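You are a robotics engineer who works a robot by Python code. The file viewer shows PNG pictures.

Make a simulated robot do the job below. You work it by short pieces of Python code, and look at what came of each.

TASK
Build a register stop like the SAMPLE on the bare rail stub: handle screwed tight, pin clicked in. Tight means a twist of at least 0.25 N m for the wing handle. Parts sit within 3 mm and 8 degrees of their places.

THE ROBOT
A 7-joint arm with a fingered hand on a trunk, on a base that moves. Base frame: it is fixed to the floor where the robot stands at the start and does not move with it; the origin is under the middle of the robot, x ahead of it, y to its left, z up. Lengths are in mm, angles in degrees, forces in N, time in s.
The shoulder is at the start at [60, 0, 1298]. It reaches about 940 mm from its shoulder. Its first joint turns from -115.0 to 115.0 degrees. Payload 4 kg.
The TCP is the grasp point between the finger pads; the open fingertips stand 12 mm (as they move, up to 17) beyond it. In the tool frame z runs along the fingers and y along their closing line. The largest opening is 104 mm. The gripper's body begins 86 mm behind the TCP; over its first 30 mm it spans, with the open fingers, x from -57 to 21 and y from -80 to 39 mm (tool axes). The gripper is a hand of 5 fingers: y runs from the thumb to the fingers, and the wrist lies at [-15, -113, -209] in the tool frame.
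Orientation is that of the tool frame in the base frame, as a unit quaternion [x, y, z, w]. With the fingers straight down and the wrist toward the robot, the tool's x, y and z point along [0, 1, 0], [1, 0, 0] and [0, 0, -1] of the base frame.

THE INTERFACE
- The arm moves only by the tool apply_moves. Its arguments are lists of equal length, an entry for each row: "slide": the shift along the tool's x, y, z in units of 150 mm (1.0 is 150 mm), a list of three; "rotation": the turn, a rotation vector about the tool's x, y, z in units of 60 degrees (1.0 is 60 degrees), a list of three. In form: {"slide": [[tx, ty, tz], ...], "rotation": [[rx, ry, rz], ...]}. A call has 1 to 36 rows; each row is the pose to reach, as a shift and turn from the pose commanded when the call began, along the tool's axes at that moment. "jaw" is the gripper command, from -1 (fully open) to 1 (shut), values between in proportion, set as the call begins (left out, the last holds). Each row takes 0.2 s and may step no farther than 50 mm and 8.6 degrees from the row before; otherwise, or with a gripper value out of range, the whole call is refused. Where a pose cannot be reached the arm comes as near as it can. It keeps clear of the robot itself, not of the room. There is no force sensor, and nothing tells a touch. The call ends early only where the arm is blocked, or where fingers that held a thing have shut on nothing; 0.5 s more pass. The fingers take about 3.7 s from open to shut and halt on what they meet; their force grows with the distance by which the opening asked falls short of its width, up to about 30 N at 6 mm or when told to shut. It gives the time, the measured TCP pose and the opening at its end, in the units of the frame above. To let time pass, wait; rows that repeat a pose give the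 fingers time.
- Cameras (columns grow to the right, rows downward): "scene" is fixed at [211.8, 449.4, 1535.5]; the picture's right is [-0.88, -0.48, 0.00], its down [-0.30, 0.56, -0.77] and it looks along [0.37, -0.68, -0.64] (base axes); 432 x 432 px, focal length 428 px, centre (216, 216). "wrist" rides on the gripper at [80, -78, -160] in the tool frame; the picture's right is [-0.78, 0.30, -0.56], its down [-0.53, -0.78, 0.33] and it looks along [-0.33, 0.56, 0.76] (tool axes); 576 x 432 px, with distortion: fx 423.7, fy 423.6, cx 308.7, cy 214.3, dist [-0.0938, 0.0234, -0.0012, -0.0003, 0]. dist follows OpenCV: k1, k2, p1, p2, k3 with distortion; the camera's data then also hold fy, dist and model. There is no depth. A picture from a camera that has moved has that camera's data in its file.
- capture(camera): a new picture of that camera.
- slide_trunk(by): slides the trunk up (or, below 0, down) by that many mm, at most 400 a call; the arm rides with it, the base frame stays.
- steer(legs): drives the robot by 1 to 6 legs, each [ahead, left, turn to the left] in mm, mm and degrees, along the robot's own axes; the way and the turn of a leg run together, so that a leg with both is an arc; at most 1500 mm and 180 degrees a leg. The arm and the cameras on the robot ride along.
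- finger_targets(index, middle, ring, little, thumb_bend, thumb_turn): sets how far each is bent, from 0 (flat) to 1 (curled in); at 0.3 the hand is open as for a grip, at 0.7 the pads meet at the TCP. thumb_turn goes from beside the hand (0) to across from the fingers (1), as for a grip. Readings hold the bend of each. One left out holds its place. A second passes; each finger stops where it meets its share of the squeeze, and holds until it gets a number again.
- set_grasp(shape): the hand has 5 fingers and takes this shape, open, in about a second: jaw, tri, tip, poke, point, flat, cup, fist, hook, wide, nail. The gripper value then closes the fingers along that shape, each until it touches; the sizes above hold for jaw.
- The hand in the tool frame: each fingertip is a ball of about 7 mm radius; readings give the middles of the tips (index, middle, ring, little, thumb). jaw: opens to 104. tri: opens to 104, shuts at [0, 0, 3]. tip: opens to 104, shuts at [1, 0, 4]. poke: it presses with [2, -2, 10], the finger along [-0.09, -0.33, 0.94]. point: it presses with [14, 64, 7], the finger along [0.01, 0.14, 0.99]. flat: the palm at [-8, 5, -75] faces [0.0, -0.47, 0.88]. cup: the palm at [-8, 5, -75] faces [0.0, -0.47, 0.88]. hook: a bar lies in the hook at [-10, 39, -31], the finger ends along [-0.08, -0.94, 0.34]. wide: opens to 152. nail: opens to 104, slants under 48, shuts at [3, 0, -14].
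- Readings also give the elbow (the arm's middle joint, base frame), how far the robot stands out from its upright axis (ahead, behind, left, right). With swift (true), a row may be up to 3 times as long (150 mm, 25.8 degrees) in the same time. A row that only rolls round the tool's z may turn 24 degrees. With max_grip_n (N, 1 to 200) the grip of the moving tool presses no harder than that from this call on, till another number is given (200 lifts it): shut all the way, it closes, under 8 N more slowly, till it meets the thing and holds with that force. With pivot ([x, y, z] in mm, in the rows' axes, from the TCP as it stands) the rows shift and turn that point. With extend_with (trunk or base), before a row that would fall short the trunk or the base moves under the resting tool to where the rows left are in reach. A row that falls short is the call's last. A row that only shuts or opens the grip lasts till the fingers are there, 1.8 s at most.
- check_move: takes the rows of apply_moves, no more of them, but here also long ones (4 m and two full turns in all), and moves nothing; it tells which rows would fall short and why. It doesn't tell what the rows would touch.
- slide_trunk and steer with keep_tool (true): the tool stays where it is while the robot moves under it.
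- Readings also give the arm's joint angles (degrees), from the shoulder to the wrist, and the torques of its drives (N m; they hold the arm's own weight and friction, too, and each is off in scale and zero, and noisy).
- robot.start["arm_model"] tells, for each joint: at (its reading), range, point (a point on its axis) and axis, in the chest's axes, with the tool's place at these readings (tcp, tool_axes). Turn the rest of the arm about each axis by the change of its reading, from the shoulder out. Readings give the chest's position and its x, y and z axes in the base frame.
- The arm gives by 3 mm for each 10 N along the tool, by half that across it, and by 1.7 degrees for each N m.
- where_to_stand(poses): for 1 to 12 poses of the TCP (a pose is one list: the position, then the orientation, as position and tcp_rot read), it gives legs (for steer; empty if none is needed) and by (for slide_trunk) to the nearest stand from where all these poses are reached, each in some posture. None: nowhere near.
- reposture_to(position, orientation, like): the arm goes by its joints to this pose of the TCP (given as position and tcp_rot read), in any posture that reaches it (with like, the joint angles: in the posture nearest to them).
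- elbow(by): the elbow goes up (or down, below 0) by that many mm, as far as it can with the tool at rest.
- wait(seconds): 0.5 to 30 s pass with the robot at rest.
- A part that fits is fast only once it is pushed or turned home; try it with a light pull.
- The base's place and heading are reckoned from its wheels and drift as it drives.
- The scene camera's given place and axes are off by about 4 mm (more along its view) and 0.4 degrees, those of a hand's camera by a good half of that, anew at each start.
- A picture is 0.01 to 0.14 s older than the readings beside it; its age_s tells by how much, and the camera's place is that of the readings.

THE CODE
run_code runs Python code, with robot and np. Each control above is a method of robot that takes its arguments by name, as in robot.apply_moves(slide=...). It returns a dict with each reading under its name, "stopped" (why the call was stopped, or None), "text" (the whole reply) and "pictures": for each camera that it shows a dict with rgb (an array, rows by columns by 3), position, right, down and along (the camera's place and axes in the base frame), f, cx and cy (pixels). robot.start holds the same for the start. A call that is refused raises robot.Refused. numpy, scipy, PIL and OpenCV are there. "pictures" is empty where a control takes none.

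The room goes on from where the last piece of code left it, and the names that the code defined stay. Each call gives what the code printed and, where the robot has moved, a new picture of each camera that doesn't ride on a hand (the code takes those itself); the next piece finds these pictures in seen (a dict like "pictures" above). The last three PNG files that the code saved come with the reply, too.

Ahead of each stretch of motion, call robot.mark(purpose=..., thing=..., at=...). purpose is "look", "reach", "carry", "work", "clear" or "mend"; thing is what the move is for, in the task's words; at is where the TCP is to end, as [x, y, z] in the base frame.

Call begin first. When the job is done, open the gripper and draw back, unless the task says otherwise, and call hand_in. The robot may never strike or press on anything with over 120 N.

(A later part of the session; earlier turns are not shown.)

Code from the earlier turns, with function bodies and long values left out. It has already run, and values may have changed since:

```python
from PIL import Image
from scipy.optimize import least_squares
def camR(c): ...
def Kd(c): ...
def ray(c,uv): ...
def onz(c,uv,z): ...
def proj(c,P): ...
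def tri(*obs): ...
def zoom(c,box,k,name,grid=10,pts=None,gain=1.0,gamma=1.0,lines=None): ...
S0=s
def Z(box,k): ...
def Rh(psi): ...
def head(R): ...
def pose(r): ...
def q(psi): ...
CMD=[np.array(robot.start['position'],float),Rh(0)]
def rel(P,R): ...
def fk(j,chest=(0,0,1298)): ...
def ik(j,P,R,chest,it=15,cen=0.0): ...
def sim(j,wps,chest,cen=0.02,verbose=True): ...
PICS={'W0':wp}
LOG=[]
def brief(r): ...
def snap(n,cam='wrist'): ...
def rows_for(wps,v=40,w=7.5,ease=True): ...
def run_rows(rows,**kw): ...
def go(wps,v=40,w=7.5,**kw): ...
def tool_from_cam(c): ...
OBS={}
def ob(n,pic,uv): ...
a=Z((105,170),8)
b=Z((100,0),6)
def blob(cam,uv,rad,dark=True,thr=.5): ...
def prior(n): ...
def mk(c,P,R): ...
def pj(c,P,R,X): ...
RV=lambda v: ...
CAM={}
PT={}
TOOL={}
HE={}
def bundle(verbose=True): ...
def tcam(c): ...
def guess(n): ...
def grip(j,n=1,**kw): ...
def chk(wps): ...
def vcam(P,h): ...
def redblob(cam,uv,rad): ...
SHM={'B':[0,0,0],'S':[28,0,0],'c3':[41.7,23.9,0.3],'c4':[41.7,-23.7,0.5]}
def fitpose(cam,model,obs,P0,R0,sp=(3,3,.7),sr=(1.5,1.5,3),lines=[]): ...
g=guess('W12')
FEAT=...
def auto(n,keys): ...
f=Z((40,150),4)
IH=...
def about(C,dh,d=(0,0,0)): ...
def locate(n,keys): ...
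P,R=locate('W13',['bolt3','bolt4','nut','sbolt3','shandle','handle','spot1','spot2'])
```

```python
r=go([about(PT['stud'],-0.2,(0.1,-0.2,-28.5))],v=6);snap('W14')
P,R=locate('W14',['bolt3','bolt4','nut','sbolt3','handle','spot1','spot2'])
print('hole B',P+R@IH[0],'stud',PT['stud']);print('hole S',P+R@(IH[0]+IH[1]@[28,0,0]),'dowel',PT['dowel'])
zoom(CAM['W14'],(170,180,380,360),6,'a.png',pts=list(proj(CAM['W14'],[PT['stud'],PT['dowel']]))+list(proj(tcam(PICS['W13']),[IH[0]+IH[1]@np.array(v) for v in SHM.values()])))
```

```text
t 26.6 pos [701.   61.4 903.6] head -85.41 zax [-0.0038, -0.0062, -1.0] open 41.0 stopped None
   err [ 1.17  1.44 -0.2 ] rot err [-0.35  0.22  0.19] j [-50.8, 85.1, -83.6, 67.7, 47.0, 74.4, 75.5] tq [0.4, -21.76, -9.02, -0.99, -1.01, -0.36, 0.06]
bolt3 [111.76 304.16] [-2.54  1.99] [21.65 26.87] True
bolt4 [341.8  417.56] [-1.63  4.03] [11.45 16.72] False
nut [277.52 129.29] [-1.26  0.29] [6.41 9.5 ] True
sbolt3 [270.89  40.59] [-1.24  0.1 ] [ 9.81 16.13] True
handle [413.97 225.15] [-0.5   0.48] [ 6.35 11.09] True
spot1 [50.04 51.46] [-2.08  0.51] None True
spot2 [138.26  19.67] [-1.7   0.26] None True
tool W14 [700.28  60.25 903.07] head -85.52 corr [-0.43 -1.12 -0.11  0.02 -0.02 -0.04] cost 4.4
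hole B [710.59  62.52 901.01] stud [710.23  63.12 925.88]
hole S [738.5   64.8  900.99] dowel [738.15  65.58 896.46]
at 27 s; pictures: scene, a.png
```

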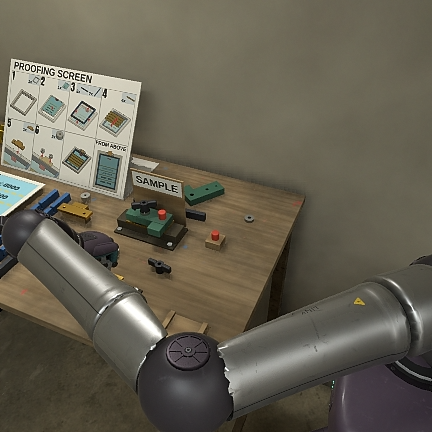

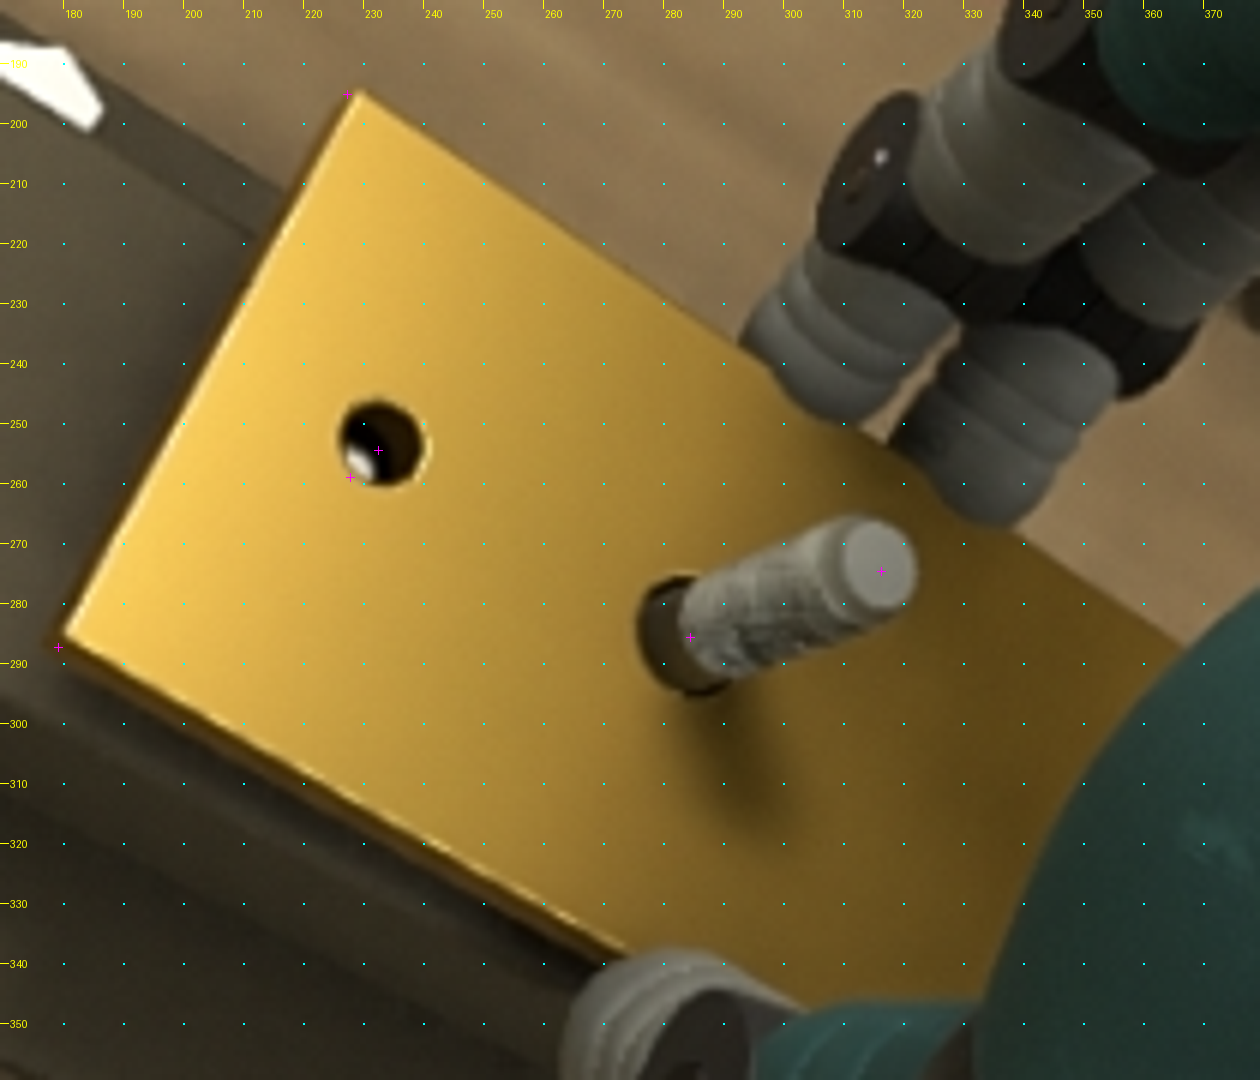

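```python
w1=about(PT['stud'],1.2,(-0.4,0.7,-1.0))
r=run_rows([w1]+[(w1[0]+[0,0.02*d,-d],w1[1]) for d in (3,7,12,16,18,19)]);snap('W15')
P,R=locate('W15',['bolt3','nut','sbolt3','spot1'])
print('hole B',P+R@IH[0],'stud',PT['stud']);print('hole S',P+R@(IH[0]+IH[1]@[28,0,0]),'dowel',PT['dowel'])
zoom(CAM['W15'],(100,150,400,390),4,'a.png',pts=list(proj(CAM['W15'],[PT['stud'],PT['dowel']]))+list(proj(tcam(PICS['W13']),[IH[0]+IH[1]@np.array(v) for v in SHM.values()])))
```

```text
t 28.5 pos [699.2  61.9 886. ] head -84.61 zax [0.0042, -0.0038, -1.0] open 41.7 stopped None
   err [-0.3   1.08  2.2 ] rot err [-0.22 -0.24 -0.21] j [-51.4, 86.8, -83.5, 68.7, 48.9, 72.5, 75.1] tq [0.16, -19.48, -6.96, -0.99, -0.14, 0.11, -0.08]
bolt3 [120.16 292.12] [-1.57  1.53] [22.95 28.73] True
nut [294.42 115.91] [-0.23  0.42] [ 6.5  10.15] True
sbolt3 [286.96  26.67] [-0.27  0.27] [ 9.7  16.48] True
spot1 [59.54 29.25] [-0.8   0.11] None True
tool W15 [699.79  61.17 886.35] head -84.54 corr [-0.09 -0.85 -0.21  0.02  0.02  0.04] cost 2.8
hole B [710.07  63.63 884.37] stud [710.23  63.12 925.88]
hole S [737.93  66.39 884.58] dowel [738.15  65.58 896.46]
at 29 s; pictures: scene, a.png
```

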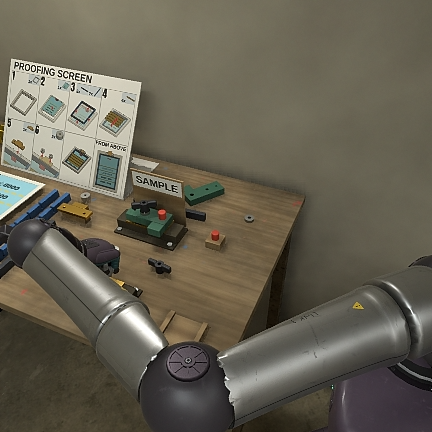

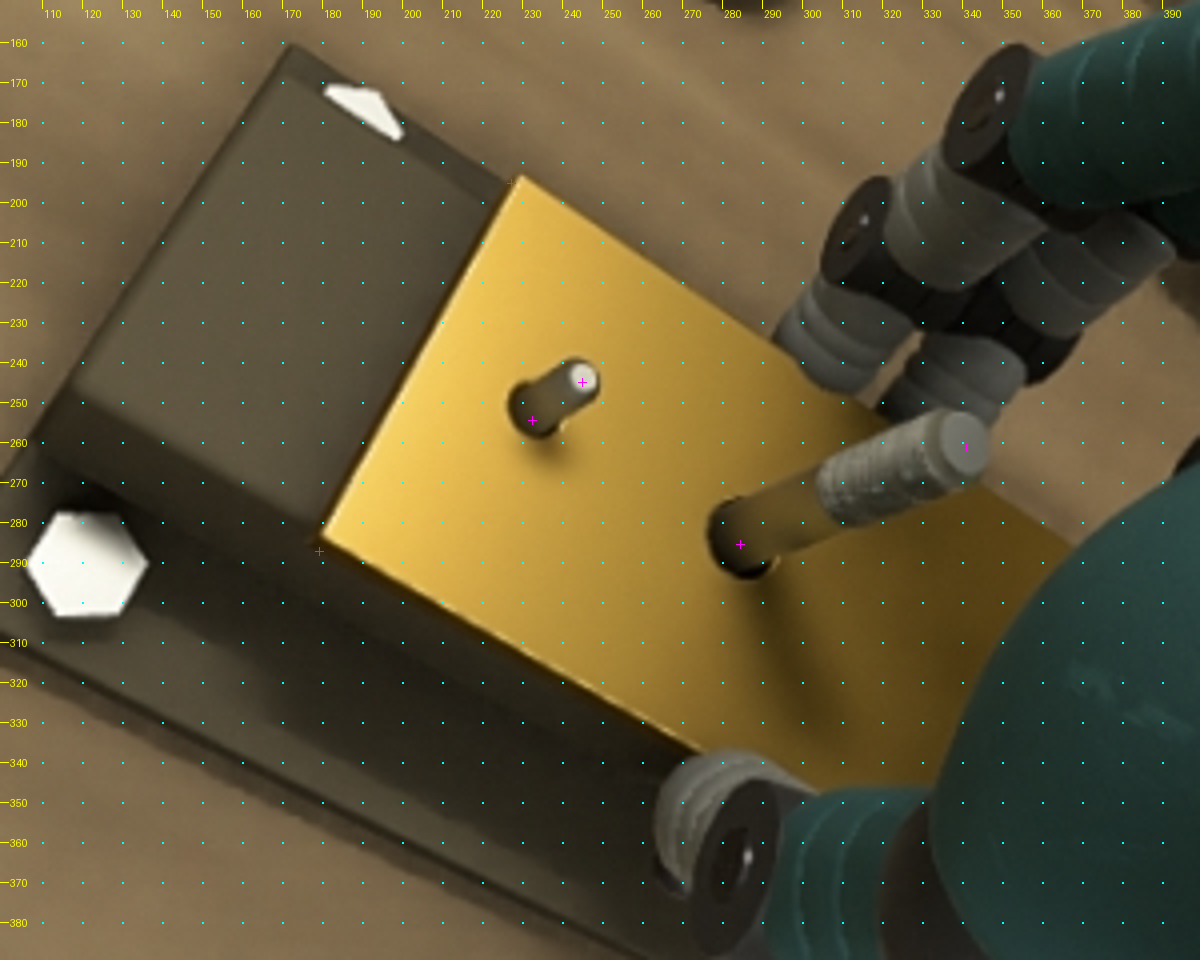

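```python
def onaxis(cam,uv,xy):
    o,v=ray(cam,uv);t=(np.array(xy[:2])-o[:2])@v[:2]/(v[:2]@v[:2]);return o+t*v
f=Z((245,55),9)
print(onaxis(CAM['W10'],f(511,789),PT['stud']),onaxis(CAM['W10'],f(575,539),PT['dowel']),'thread start',onaxis(CAM['W10'],f(688,642),PT['stud']))
f11=Z((20,90),5);f12=Z((40,150),4);f15=Z((100,150),4)
print(tri((CAM['W10'],f(456,86)),(CAM['W11'],f11(243,205)),(CAM['W12'],f12(226,497)),(CAM['W15'],f15(70,385))))
print(tri((CAM['W10'],f(838,336)),(CAM['W11'],f11(579,60)),(CAM['W12'],f12(411,229))))
print('shim top',onaxis(CAM['W15'],f15(746,538),PT['stud']),onaxis(CAM['W15'],f15(537,410),PT['dowel']))
f=Z((270,0),7)
p,_=blob(PICS['W12'],(329,38),6);print('sample block top',tri((CAM['W11'],f(688,342)),(CAM['W12'],p)))
print(onaxis(CAM['W11'],f(688,342),PT['shandle']+[27.9,2.4,0]))
```

```text
[710.18  63.   881.08] [738.08  65.37 880.81] thread start [710.13  62.88 905.53]
(array([777.51,  90.18, 879.26]), [array([0.1, 0.1]), array([-0.1, -0.1]), array([ 0.3, -0.1]), array([-0.4,  0.4])])
(array([781.  ,  48.36, 880.18]), [array([-0.1, -0.1]), array([0.2, 0. ]), array([-0.1, -0.1])])
shim top [710.26  63.1  885.51] [738.26  65.53 885.5 ]
sample block top (array([ 757.01, -143.28,  905.91]), [array([-0.2,  0.1]), array([ 0.2, -0.2])])
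[ 757.07 -143.73  905.84]
at 29 s; pictures: none, as the robot has not moved
```

```python
print('sign top',tri((CAM['S0'],a(630,90)),(CAM['W11'],(543.5,85)),(CAM['W12'],(509.5,36))))
print('sign top2',tri((CAM['S0'],(130.5,168.5)),(CAM['W3'],(536,118))))
print('board foot',onz(CAM['S0'],(123.5,199.5),851),onz(CAM['W1'],(226,11),851),onz(CAM['W1'],(320,77),851))
print('bar',onz(CAM['W1'],(177,114),851),onz(CAM['W1'],(222,16),868))
for k in PT:
    if k.startswith('g '):print(k,PT[k])
d=PT['g small']-PT['g big'];print(np.degrees(np.arctan2(d[1],d[0])),np.linalg.norm(d))
zoom(seen['scene'],(0,170,230,360),5,'a.png')
S5=[l for l in LOG if l['time']==11.0][0]['pictures']['scene']
zoom(S5,(140,160,280,345),6,'b.png',gamma=.7,pts=proj(CAM['S0'],[CAM['W5']['position'],CAM['W5']['position']-[0,0,20]]))
S3=[l for l in LOG if l['time']==7.2][0]['pictures']['scene']
zoom(S3,(210,100,350,240),6,'c.png',gamma=.7,pts=proj(CAM['S0'],[CAM['W3']['position'],CAM['W3']['position']-[0,0,20]]))
```

```text
sign top (array([ 653.99, -202.44,  985.34]), [array([-0., -0.]), array([-0.3,  0.3]), array([ 0.2, -0.2])])
sign top2 (array([ 788.65, -186.64,  985.23]), [array([ 0. , -0.2]), array([-0.6,  0. ])])
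board foot [ 854.4  -214.74  851.  ] [ 858.51 -209.99  851.  ] [ 879.15 -401.59  851.  ]
bar [ 628.32 -244.7   851.  ] [ 822.03 -212.23  868.  ]
g big [ 695.51 -297.98  870.83]
g mid [ 673.2  -337.93  870.53]
g small [ 658.79 -362.19  871.03]
g c2 [ 635.39 -364.63  869.99]
g c3 [ 670.42 -384.32  869.48]
g c1b [ 683.92 -275.09  853.5 ]
g c2b [ 635.42 -365.01  851.51]
-119.76257369051038 73.96489701610047
Traceback (most recent call last):
  File "code28", line 10, in <module>
    S5=[l for l in LOG if l['time']==11.0][0]['pictures']['scene']
       ~~~~~~~~~~~~~~~~~~~~~~~~~~~~~~~~~~~~~~~~~~~~~~~~~~^^^^^^^^^
KeyError: 'scene'
at 29 s; pictures: a.png
```

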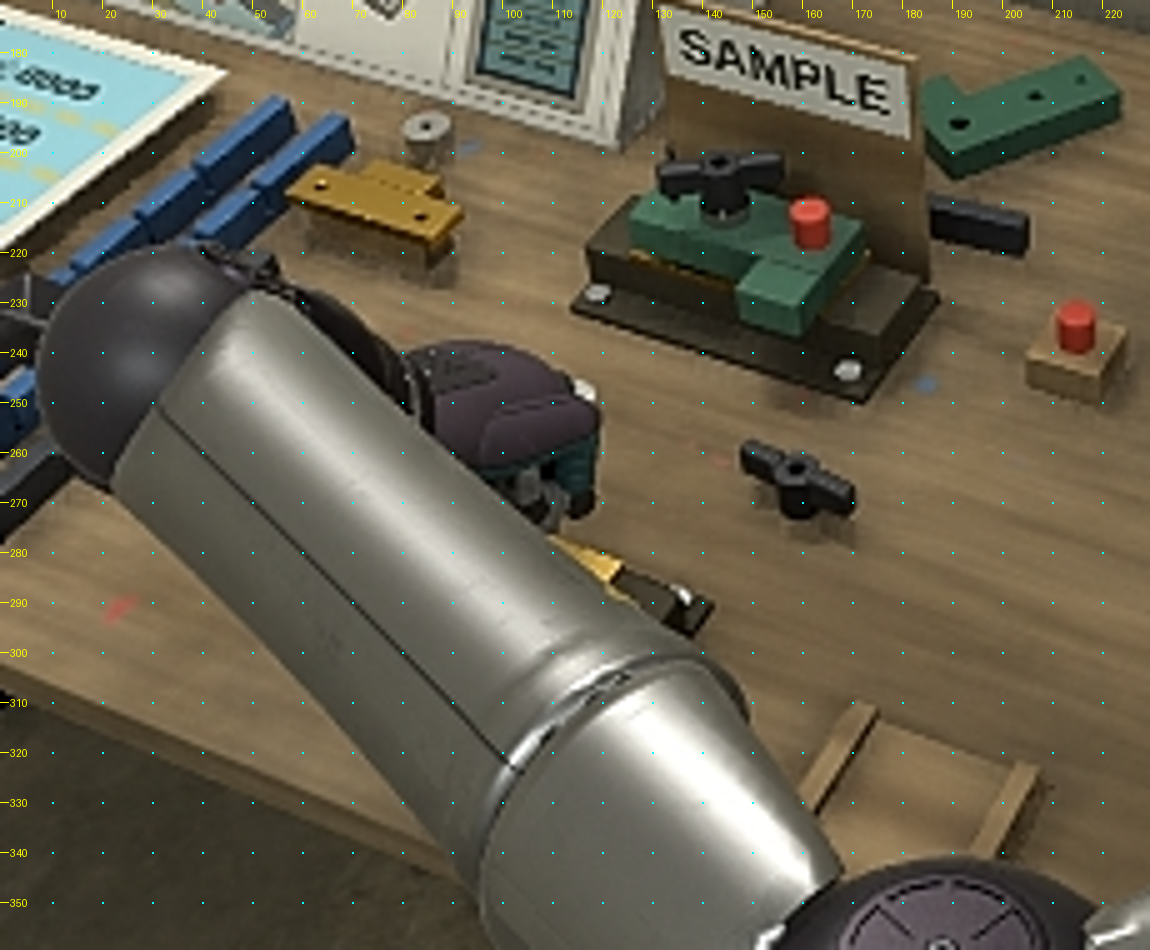

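```python
ug=np.array([np.cos(np.radians(-119.76)),np.sin(np.radians(-119.76)),0]);vg=np.array([-ug[1],ug[0],0])
for p in [(1005,487),(1060,467),(1000,369),(821,414),(1038,765),(1146,722)]:
    X=onz(CAM['W0'],b(*p),870.7)-PT['g mid'];print(round(X@ug,1),round(X@vg,1))
path=[((699.5,60.8,948),-84.4),((630,-40,1000),-66),((590,-200,1015),-45),((640,-305,960),-32),((672,-324,915),-29.76)]
t=chk(path+[((679.6,-326.6,865),-29.76),((679.6,-326.6,900),-29.76),((600,-280,1010),-20),((600,-130,1010),30),((697,62,960),95),((697,62,899),95)]);print(t)
if t.startswith('every'):
    robot.mark(purpose='clear',thing='brass shim',at=[699.5,60.8,948])
    r=grip(-0.2)
    r=go(path[:1],v=30);snap('W16')
    Image.fromarray(PICS['W16']['rgb']).resize((1152,864),Image.LANCZOS).save('a.png')
    robot.mark(purpose='reach',thing='green stop block',at=[679.6,-326.6,865])
    r=go(path[1:]);snap('W17');snap('S17','scene')
    Image.fromarray(PICS['W17']['rgb']).resize((1152,864),Image.LANCZOS).save('b.png')
```

```text
-29.1 20.9
-30.2 42.1
-61.0 42.6
-60.8 -20.0
42.1 -20.5
42.0 19.1
every row is in reach
fingertips at the last pose, as now bent (base frame): [[686.0, 90.0, 895.0], [704.0, 92.0, 895.0], [722.0, 61.0, 965.0], [735.0, 61.0, 969.0], [699.0, 33.0, 896.0]]
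t 30.0 pos [700.2  62.6 883.7] head -84.50 zax [0.0041, -0.0018, -1.0] open 62.9 stopped None
   err [ 0.7   1.78 -0.1 ] rot err [-0.1  -0.23 -0.1 ] j [-51.4, 87.0, -83.3, 68.7, 49.1, 72.4, 75.1] tq [0.4, -21.41, -8.56, -0.45, -0.88, -0.19, 0.01]
[[9.5, 37.5, 3.8], [-7.7, 39.1, 3.8], [-24.8, -6.3, -57.2], [-36.9, -7.7, -62.3], [-0.4, -38.7, 3.4]]
t 31.3 pos [699.5  61.9 948.1] head -84.50 zax [0.0042, -0.0038, -1.0] open 63.0 stopped None
   err [0.  1.1 0.1] rot err [-0.22 -0.24 -0.1 ] j [-51.4, 81.0, -85.7, 68.2, 45.0, 76.3, 72.8] tq [0.7, -21.58, -8.56, -1.41, -0.93, -0.16, 0.01]
t 35.0 pos [ 672.8 -324.   914.9] head -29.74 zax [-0.0055, 0.0015, -1.0] open 63.0 stopped None
   err [ 0.8  0.  -0.1] rot err [0.08 0.31 0.02] j [7.5, 54.1, -39.5, 82.1, 72.0, 27.9, -52.6] tq [-0.13, -20.08, -4.44, -5.47, 0.43, -0.53, -0.01]
at 35 s; pictures: scene, a.png, b.png
```

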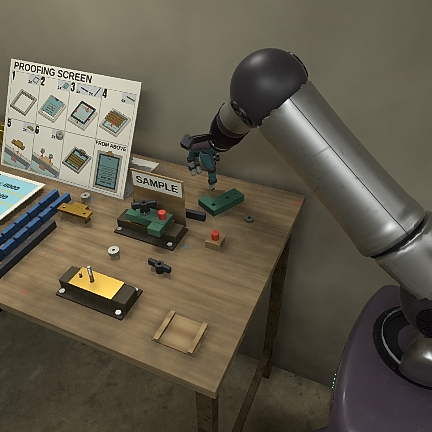

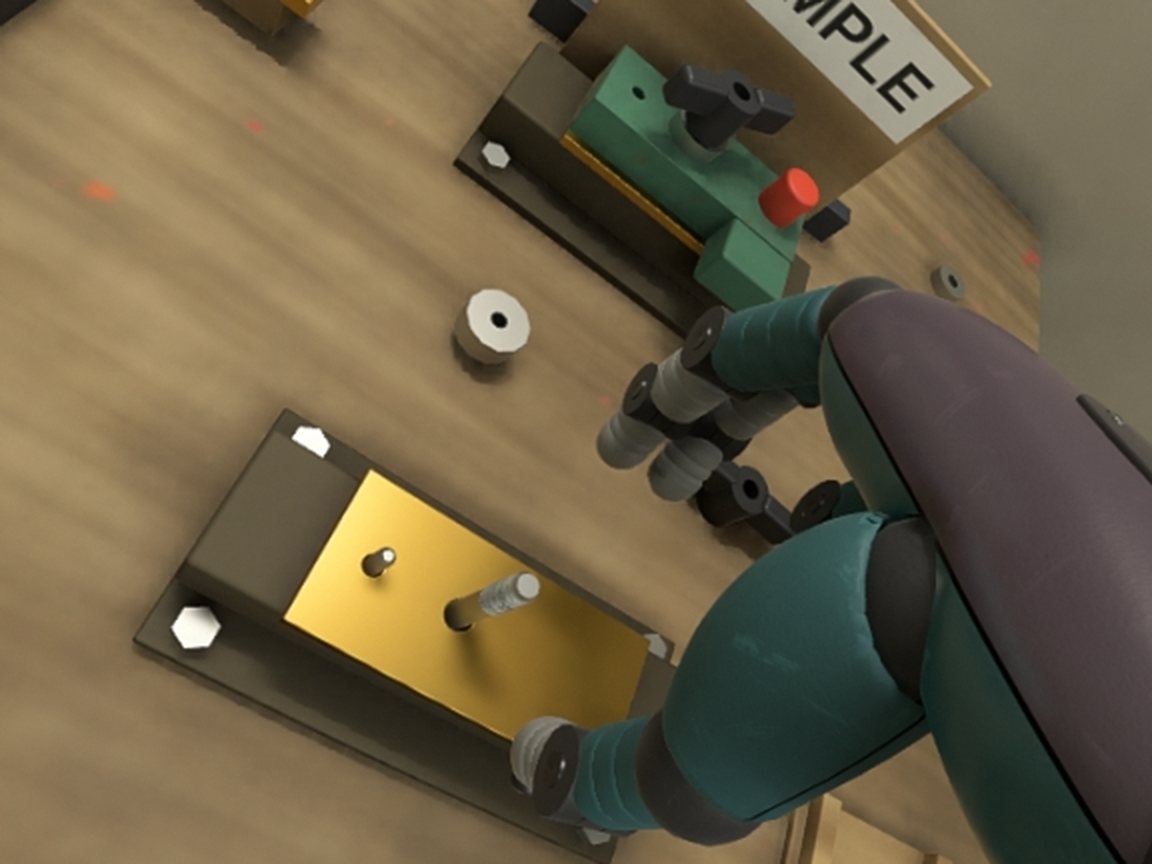

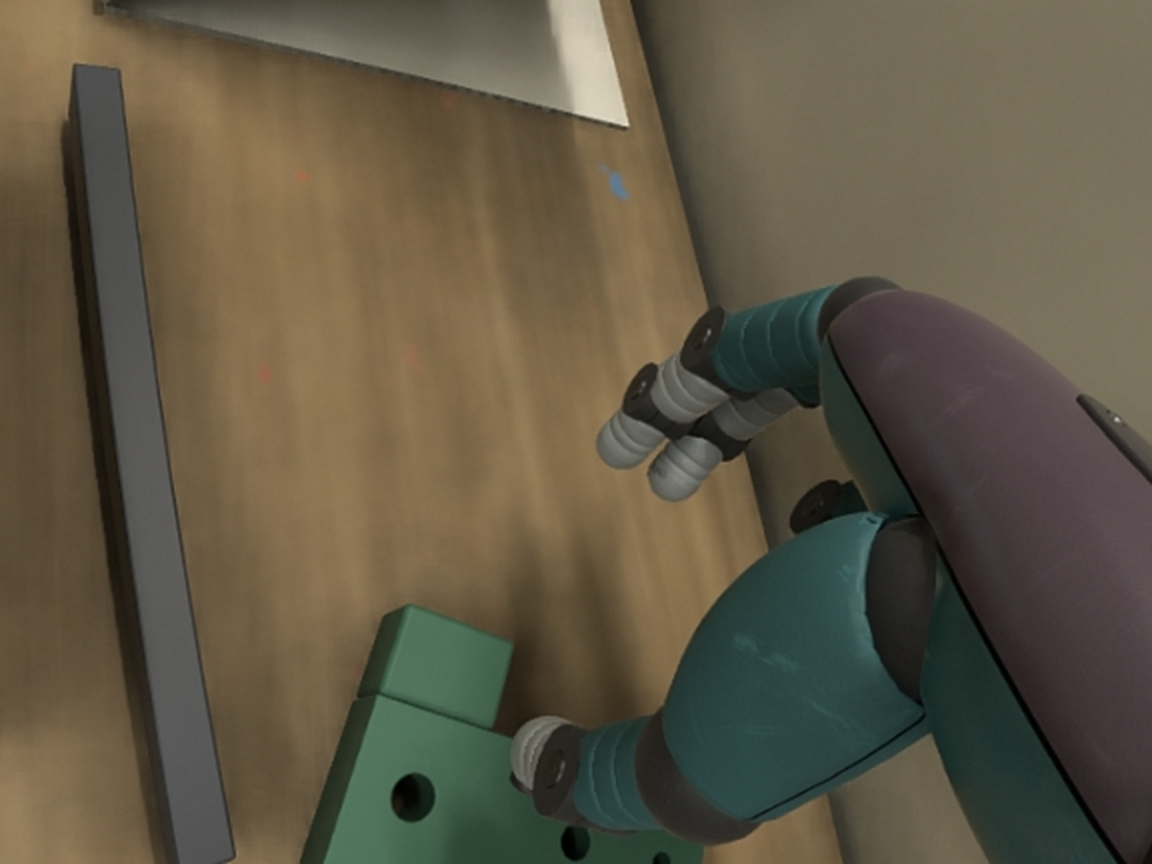

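```python
snap('W17b');snap('S17b','scene')
A=np.hstack([S0['rgb'][160:370,40:280],PICS['S17b']['rgb'][160:370,40:280]])
Image.fromarray(A).resize((1440,630),Image.LANCZOS).save('a.png')
def scam(n): return {**CAM['S0'],'rgb':PICS[n]['rgb']}
zoom(scam('S17b'),(170,160,270,240),12,'b.png',gamma=.7)
g=guess('W17')
zoom(g,(140,290,370,432),5,'c.png',gamma=.7)
for uv,rad in [((206,398),18),((287,421),9)]:
    p,ev=blob(g,uv,rad);print(p,ev,onz(g,p,870.8),blob(PICS['W17b'],uv,rad)[0])
print(onz(g,(330.5,430.5),870.8))
```

```text
[206.   398.42] [21.33 24.06] [ 631.54 -289.66  870.8 ] [206.21 413.14]
[286.47 421.91] [12.8  16.81] [ 613.65 -331.79  870.8 ] [285.59 416.06]
[ 604.18 -358.67  870.8 ]
at 35 s; pictures: a.png, b.png, c.png
```

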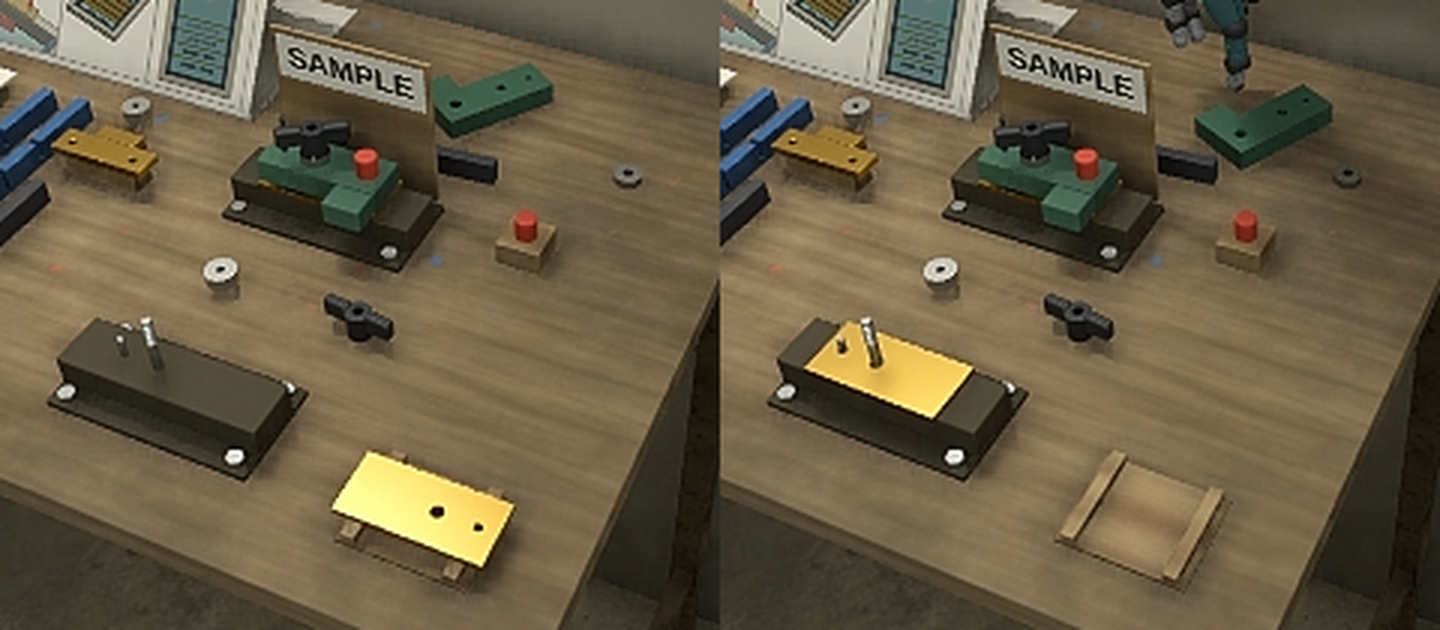

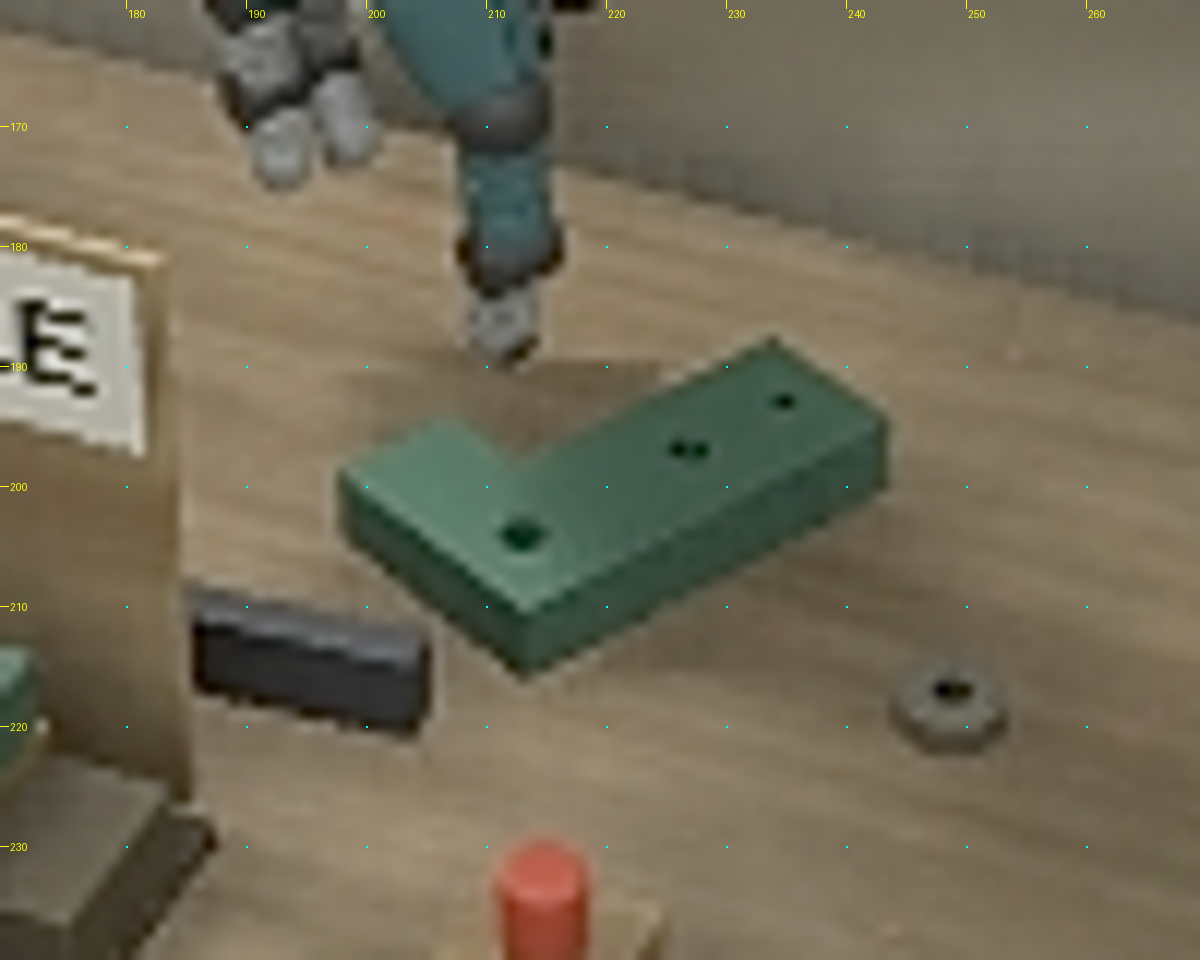

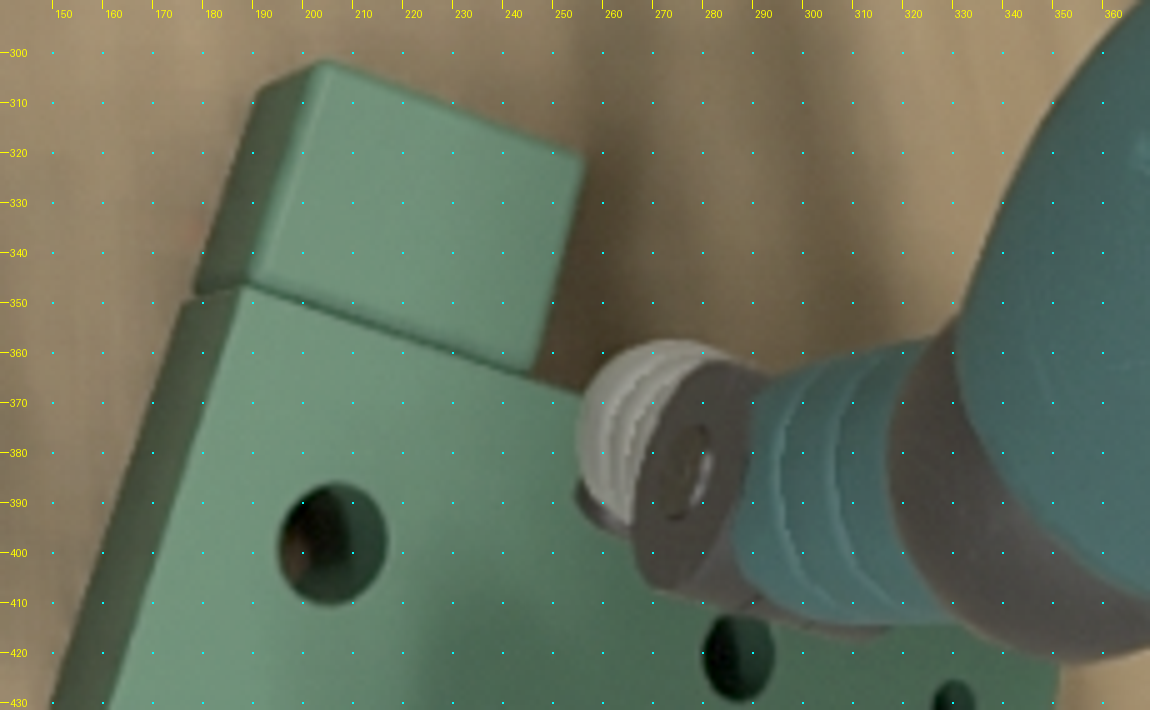

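```python
snap('W17c');snap('S17c','scene')
Image.fromarray(np.vstack([PICS[n]['rgb'][280:432,100:400] for n in ['W17','W17b','W17c']])).resize((900,1368),Image.LANCZOS).save('a.png')
zoom(PICS['W17c'],(130,290,360,432),5,'c.png',gamma=.7)
```

```text
at 35 s; pictures: a.png, c.png
```

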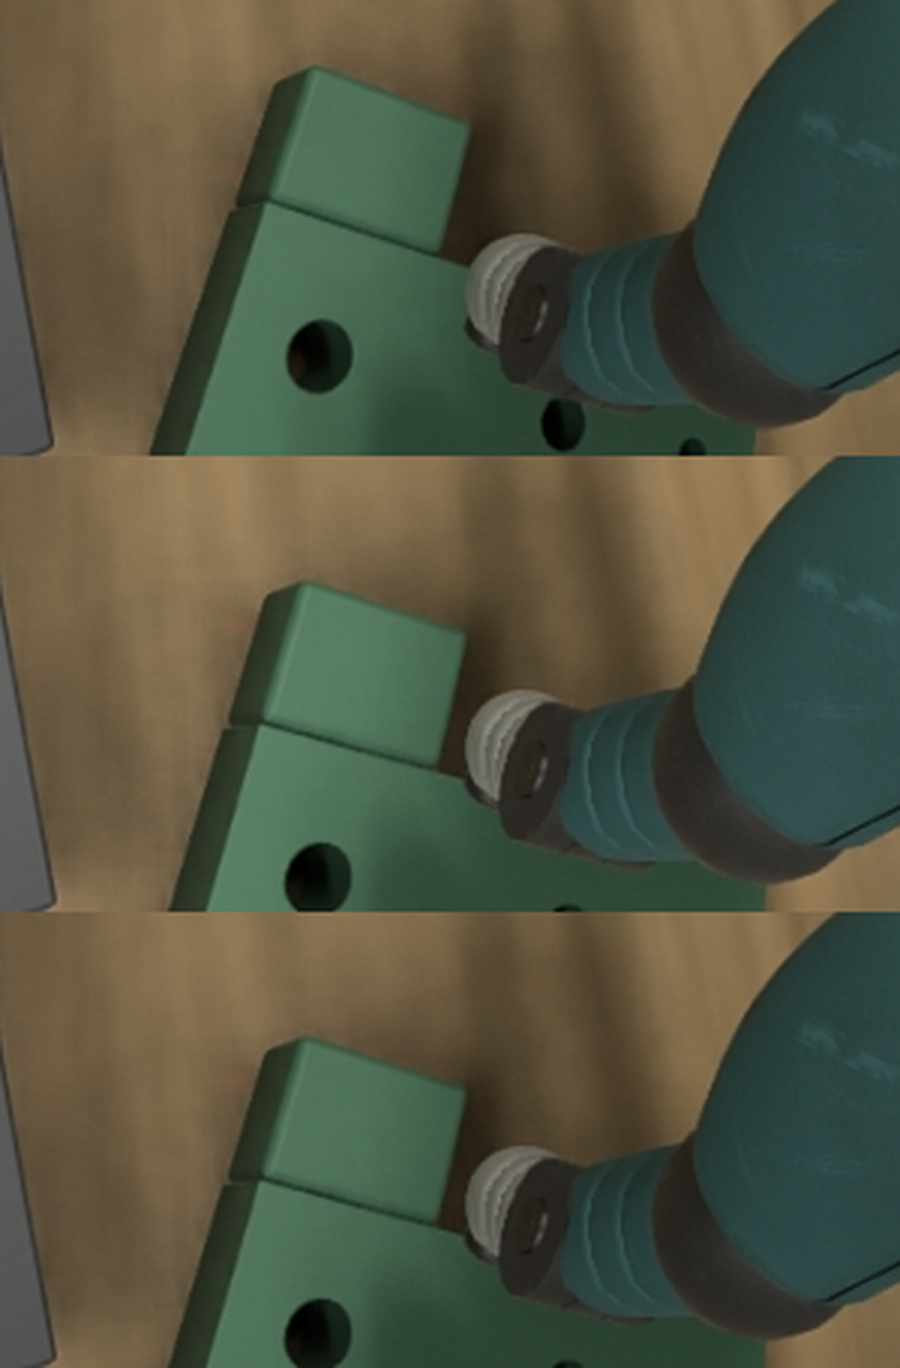

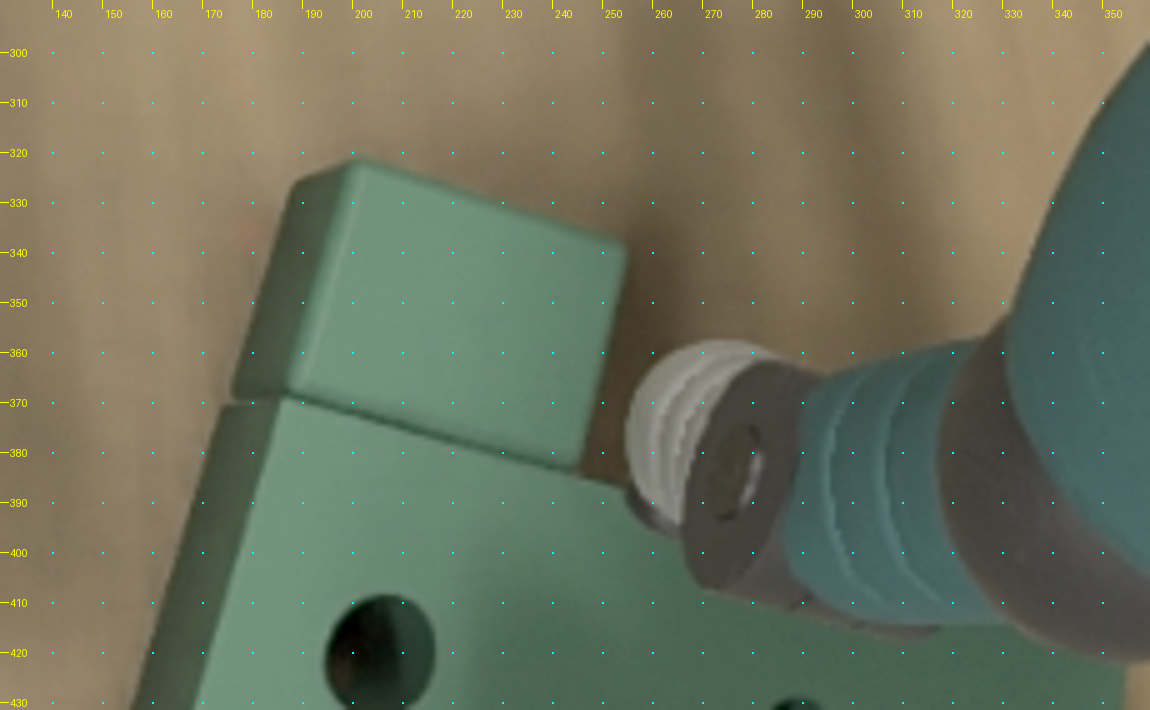

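```python
g=guess('W17c');f=Z((130,290),5);fs=Z((170,160),12)
B=onz(g,f(381,657),870.8);e1=onz(g,f(290,394),870.8);e2=onz(g,f(625,488),870.8);print(B,np.degrees(np.arctan2(*(e2-e1)[[1,0]])))
Bs=onz(CAM['S0'],fs(522,535),870.8);Ss=onz(CAM['S0'],fs(783,401),870.8);print(Bs,onz(CAM['S0'],fs(688,450),870.8),Ss,np.degrees(np.arctan2(*(Ss-Bs)[[1,0]])))
ang=np.degrees(np.arctan2(*(Ss-Bs)[[1,0]]));ug=np.array([np.cos(np.radians(ang)),np.sin(np.radians(ang)),0])
G=(B+Bs)/2+ug*(46-9);print(G,ang+90)
robot.mark(purpose='reach',thing='green stop block',at=[G[0],G[1],865])
r=go([((G[0],G[1],895),ang+90)],v=30);snap('W18');snap('S18','scene')
zoom(PICS['W18'],(130,170,410,410),4.5,'c.png',gamma=.7)
```

```text
[ 621.72 -288.73  870.8 ] -110.89484779720388
[ 626.01 -288.18  870.8 ] [ 609.12 -331.11  870.8 ] [ 599.19 -356.62  870.8 ] -111.39729636966223
[ 610.36 -322.9   870.8 ] -21.39729636966223
t 36.6 pos [ 612.7 -319.7  893. ] head -21.60 zax [0.0006, -0.0044, -1.0] open 63.0 stopped None
   err [ 2.34  3.2  -2.  ] rot err [-0.25 -0.03 -0.21] j [16.5, 47.5, -29.5, 93.9, 85.7, 26.4, -84.1] tq [0.25, -19.11, -3.58, -5.27, 0.32, 0.04, 0.03]
at 37 s; pictures: scene, c.png
```

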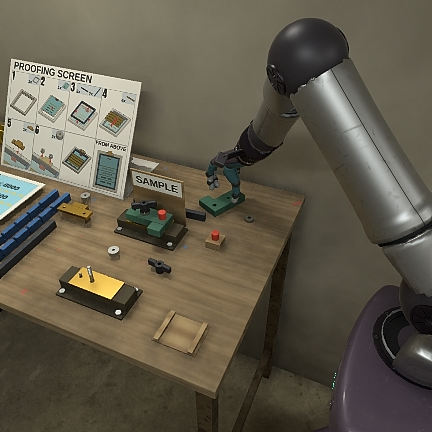

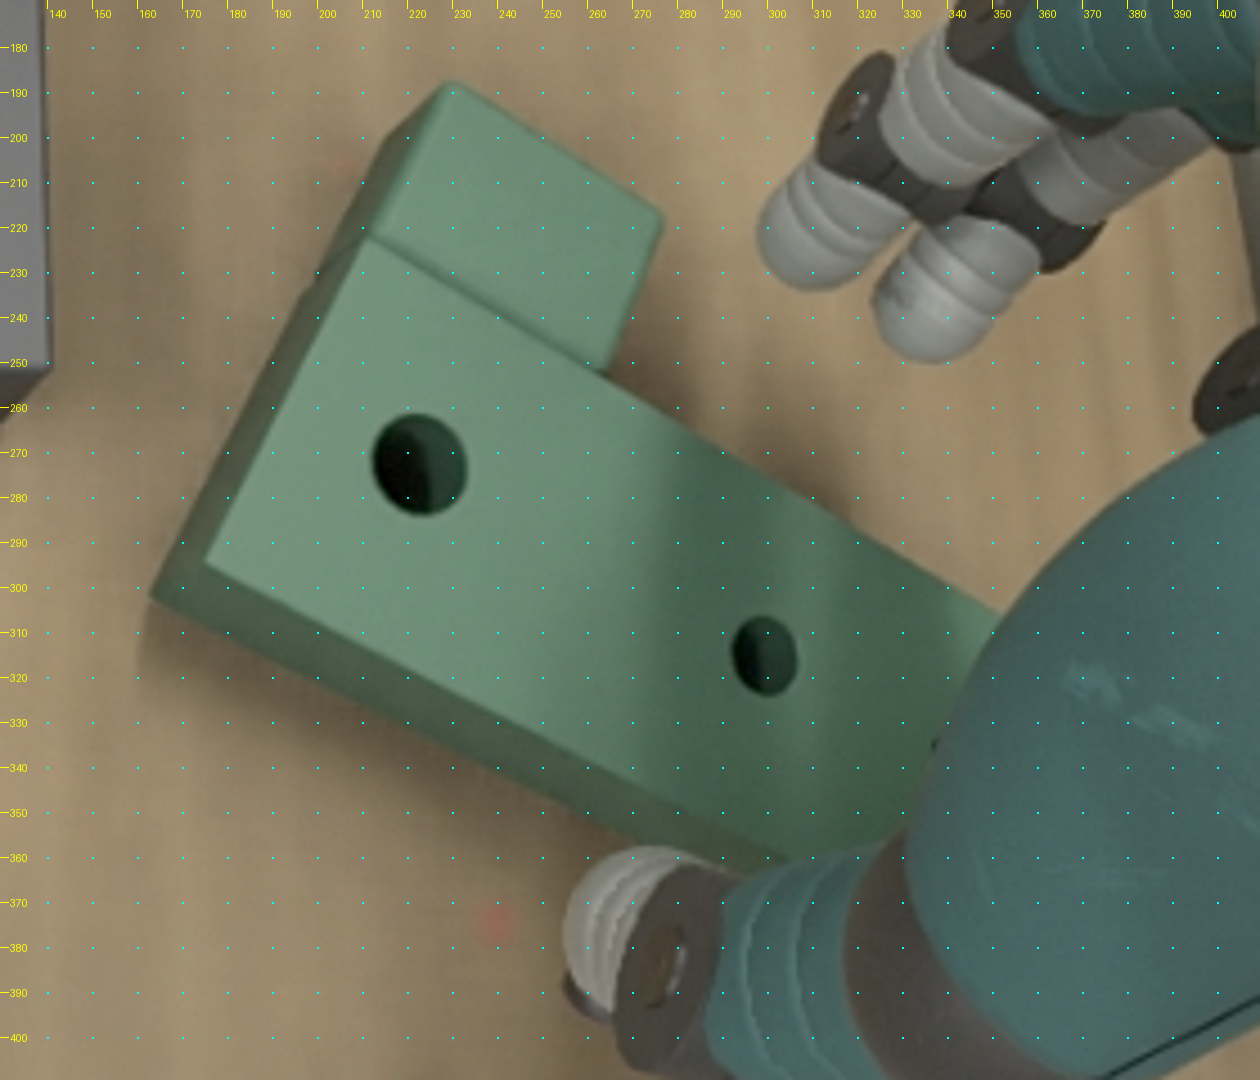

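```python
snap('W18b')
g=guess('W18');P,R=prior('W18');f=Z((130,170),4.5)
ub,eb=blob(g,f(420,465),18,thr=.7);um,em=blob(g,f(765,656),14,thr=.7);print(ub,eb,um,em,blob(PICS['W18b'],ub,18,thr=.7)[0])
for z in (870,871,872):print(z,np.linalg.norm(onz(g,ub,z)-onz(g,um,z)))
Bw,Mw=onz(g,ub,871),onz(g,um,871);xg=(Bw-Mw)/np.linalg.norm(Bw-Mw);yg=np.cross([0,0,-1],xg);hg=np.degrees(np.arctan2(yg[1],yg[0]))
print(P,Bw,Mw,hg)
for p in [(203,562),(367,237),(604,375),(667,217),(450,77),(1002,614),(790,858)]:
    X=onz(g,f(*p),871)-Mw;print(round(X@xg,1),round(X@yg,1))
print('bottom',onaxis(g,f(149,596),onz(g,f(203,562),871)))
print('hole dia',eb[1]/423.7*((Bw-g['position'])@g['along']),em[1]/423.7*((Mw-g['position'])@g['along']))
G=Mw+10*xg+0.8*yg;G[2]=865.5
tgt=G-np.array([P[0]-CMD[0][0],P[1]-CMD[0][1],0])*.6;print(G,tgt)
```

```text
[222.67 272.87] [21.33 23.53] [299.2  315.37] [14.68 18.12] [222.67 272.87]
870 45.70830420905824
871 45.45828272266337
872 45.20826123626844
[ 612.4  -319.73  893.49] [ 622.39 -287.8   871.  ] [ 606.43 -330.36  871.  ] -20.560380457585282
61.1 -19.6
61.1 19.7
30.3 20.2
30.4 42.6
61.0 42.6
-29.9 20.0
-10.8 -19.2
bottom [ 609.38 -266.33  852.3 ]
hole dia 10.965543036487789 9.114076025302827
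[ 610.69 -321.28  865.5 ] [ 609.47 -323.19  865.5 ]
at 37 s; pictures: none, as the robot has not moved
```

```python
r=go([((610.0,-323.2,865.6),-20.4)],v=15);snap('W19')
g=guess('W19');P,R=prior('W19');print(P)
ub,eb=blob(g,proj(g,Bw)[0],20,thr=.7);um,em=blob(g,proj(g,Mw)[0],15,thr=.7);print(ub-proj(g,Bw)[0],um-proj(g,Mw)[0])
for z in (-6,-5,-4):print(z,onz(tcam(g),um,z),onz(tcam(g),ub,z))
if np.linalg.norm(um-proj(g,Mw)[0])<5 and abs(P[2]-865)<2.2:
    r=grip(1,max_grip_n=20);snap('W20')
    zoom(PICS['W20'],(150,140,410,380),5,'c.png',gamma=.7,pts=[ub,um])
```

```text
t 37.7 pos [ 611.4 -321.1  864.8] head -20.46 zax [-0.0044, -0.0006, -1.0] open 63.0 stopped None
   err [ 1.4  2.1 -0.8] rot err [-0.04  0.25 -0.06] j [18.9, 50.6, -26.6, 93.1, 90.9, 25.6, -91.0] tq [0.82, -19.3, -2.86, -5.47, 0.48, 0.09, -0.03]
[ 612.15 -320.94  865.3 ]
[2.14 0.73] [2.11 0.94]
-6 [-11.86  -2.11  -6.  ] [33.71 -1.87 -6.  ]
-5 [-12.47  -1.61  -5.  ] [33.39 -1.37 -5.  ]
-4 [-13.08  -1.11  -4.  ] [33.07 -0.87 -4.  ]
t 39.8 pos [ 611.8 -321.6  864.8] head -20.46 zax [-0.0044, -0.0006, -1.0] open 30.8 stopped None
   err [ 1.8  1.6 -0.8] rot err [-0.04  0.25 -0.06] j [18.9, 50.7, -26.5, 93.1, 91.0, 25.6, -91.1] tq [0.1, -20.06, -3.05, -4.3, 0.34, 0.09, -0.06]
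[[8.8, 22.8, 4.1], [-7.6, 22.3, 3.7], [-25.4, -6.7, -62.2], [-35.9, -7.3, -67.0], [0.7, -26.0, 2.6]]
at 40 s; pictures: scene, c.png
```

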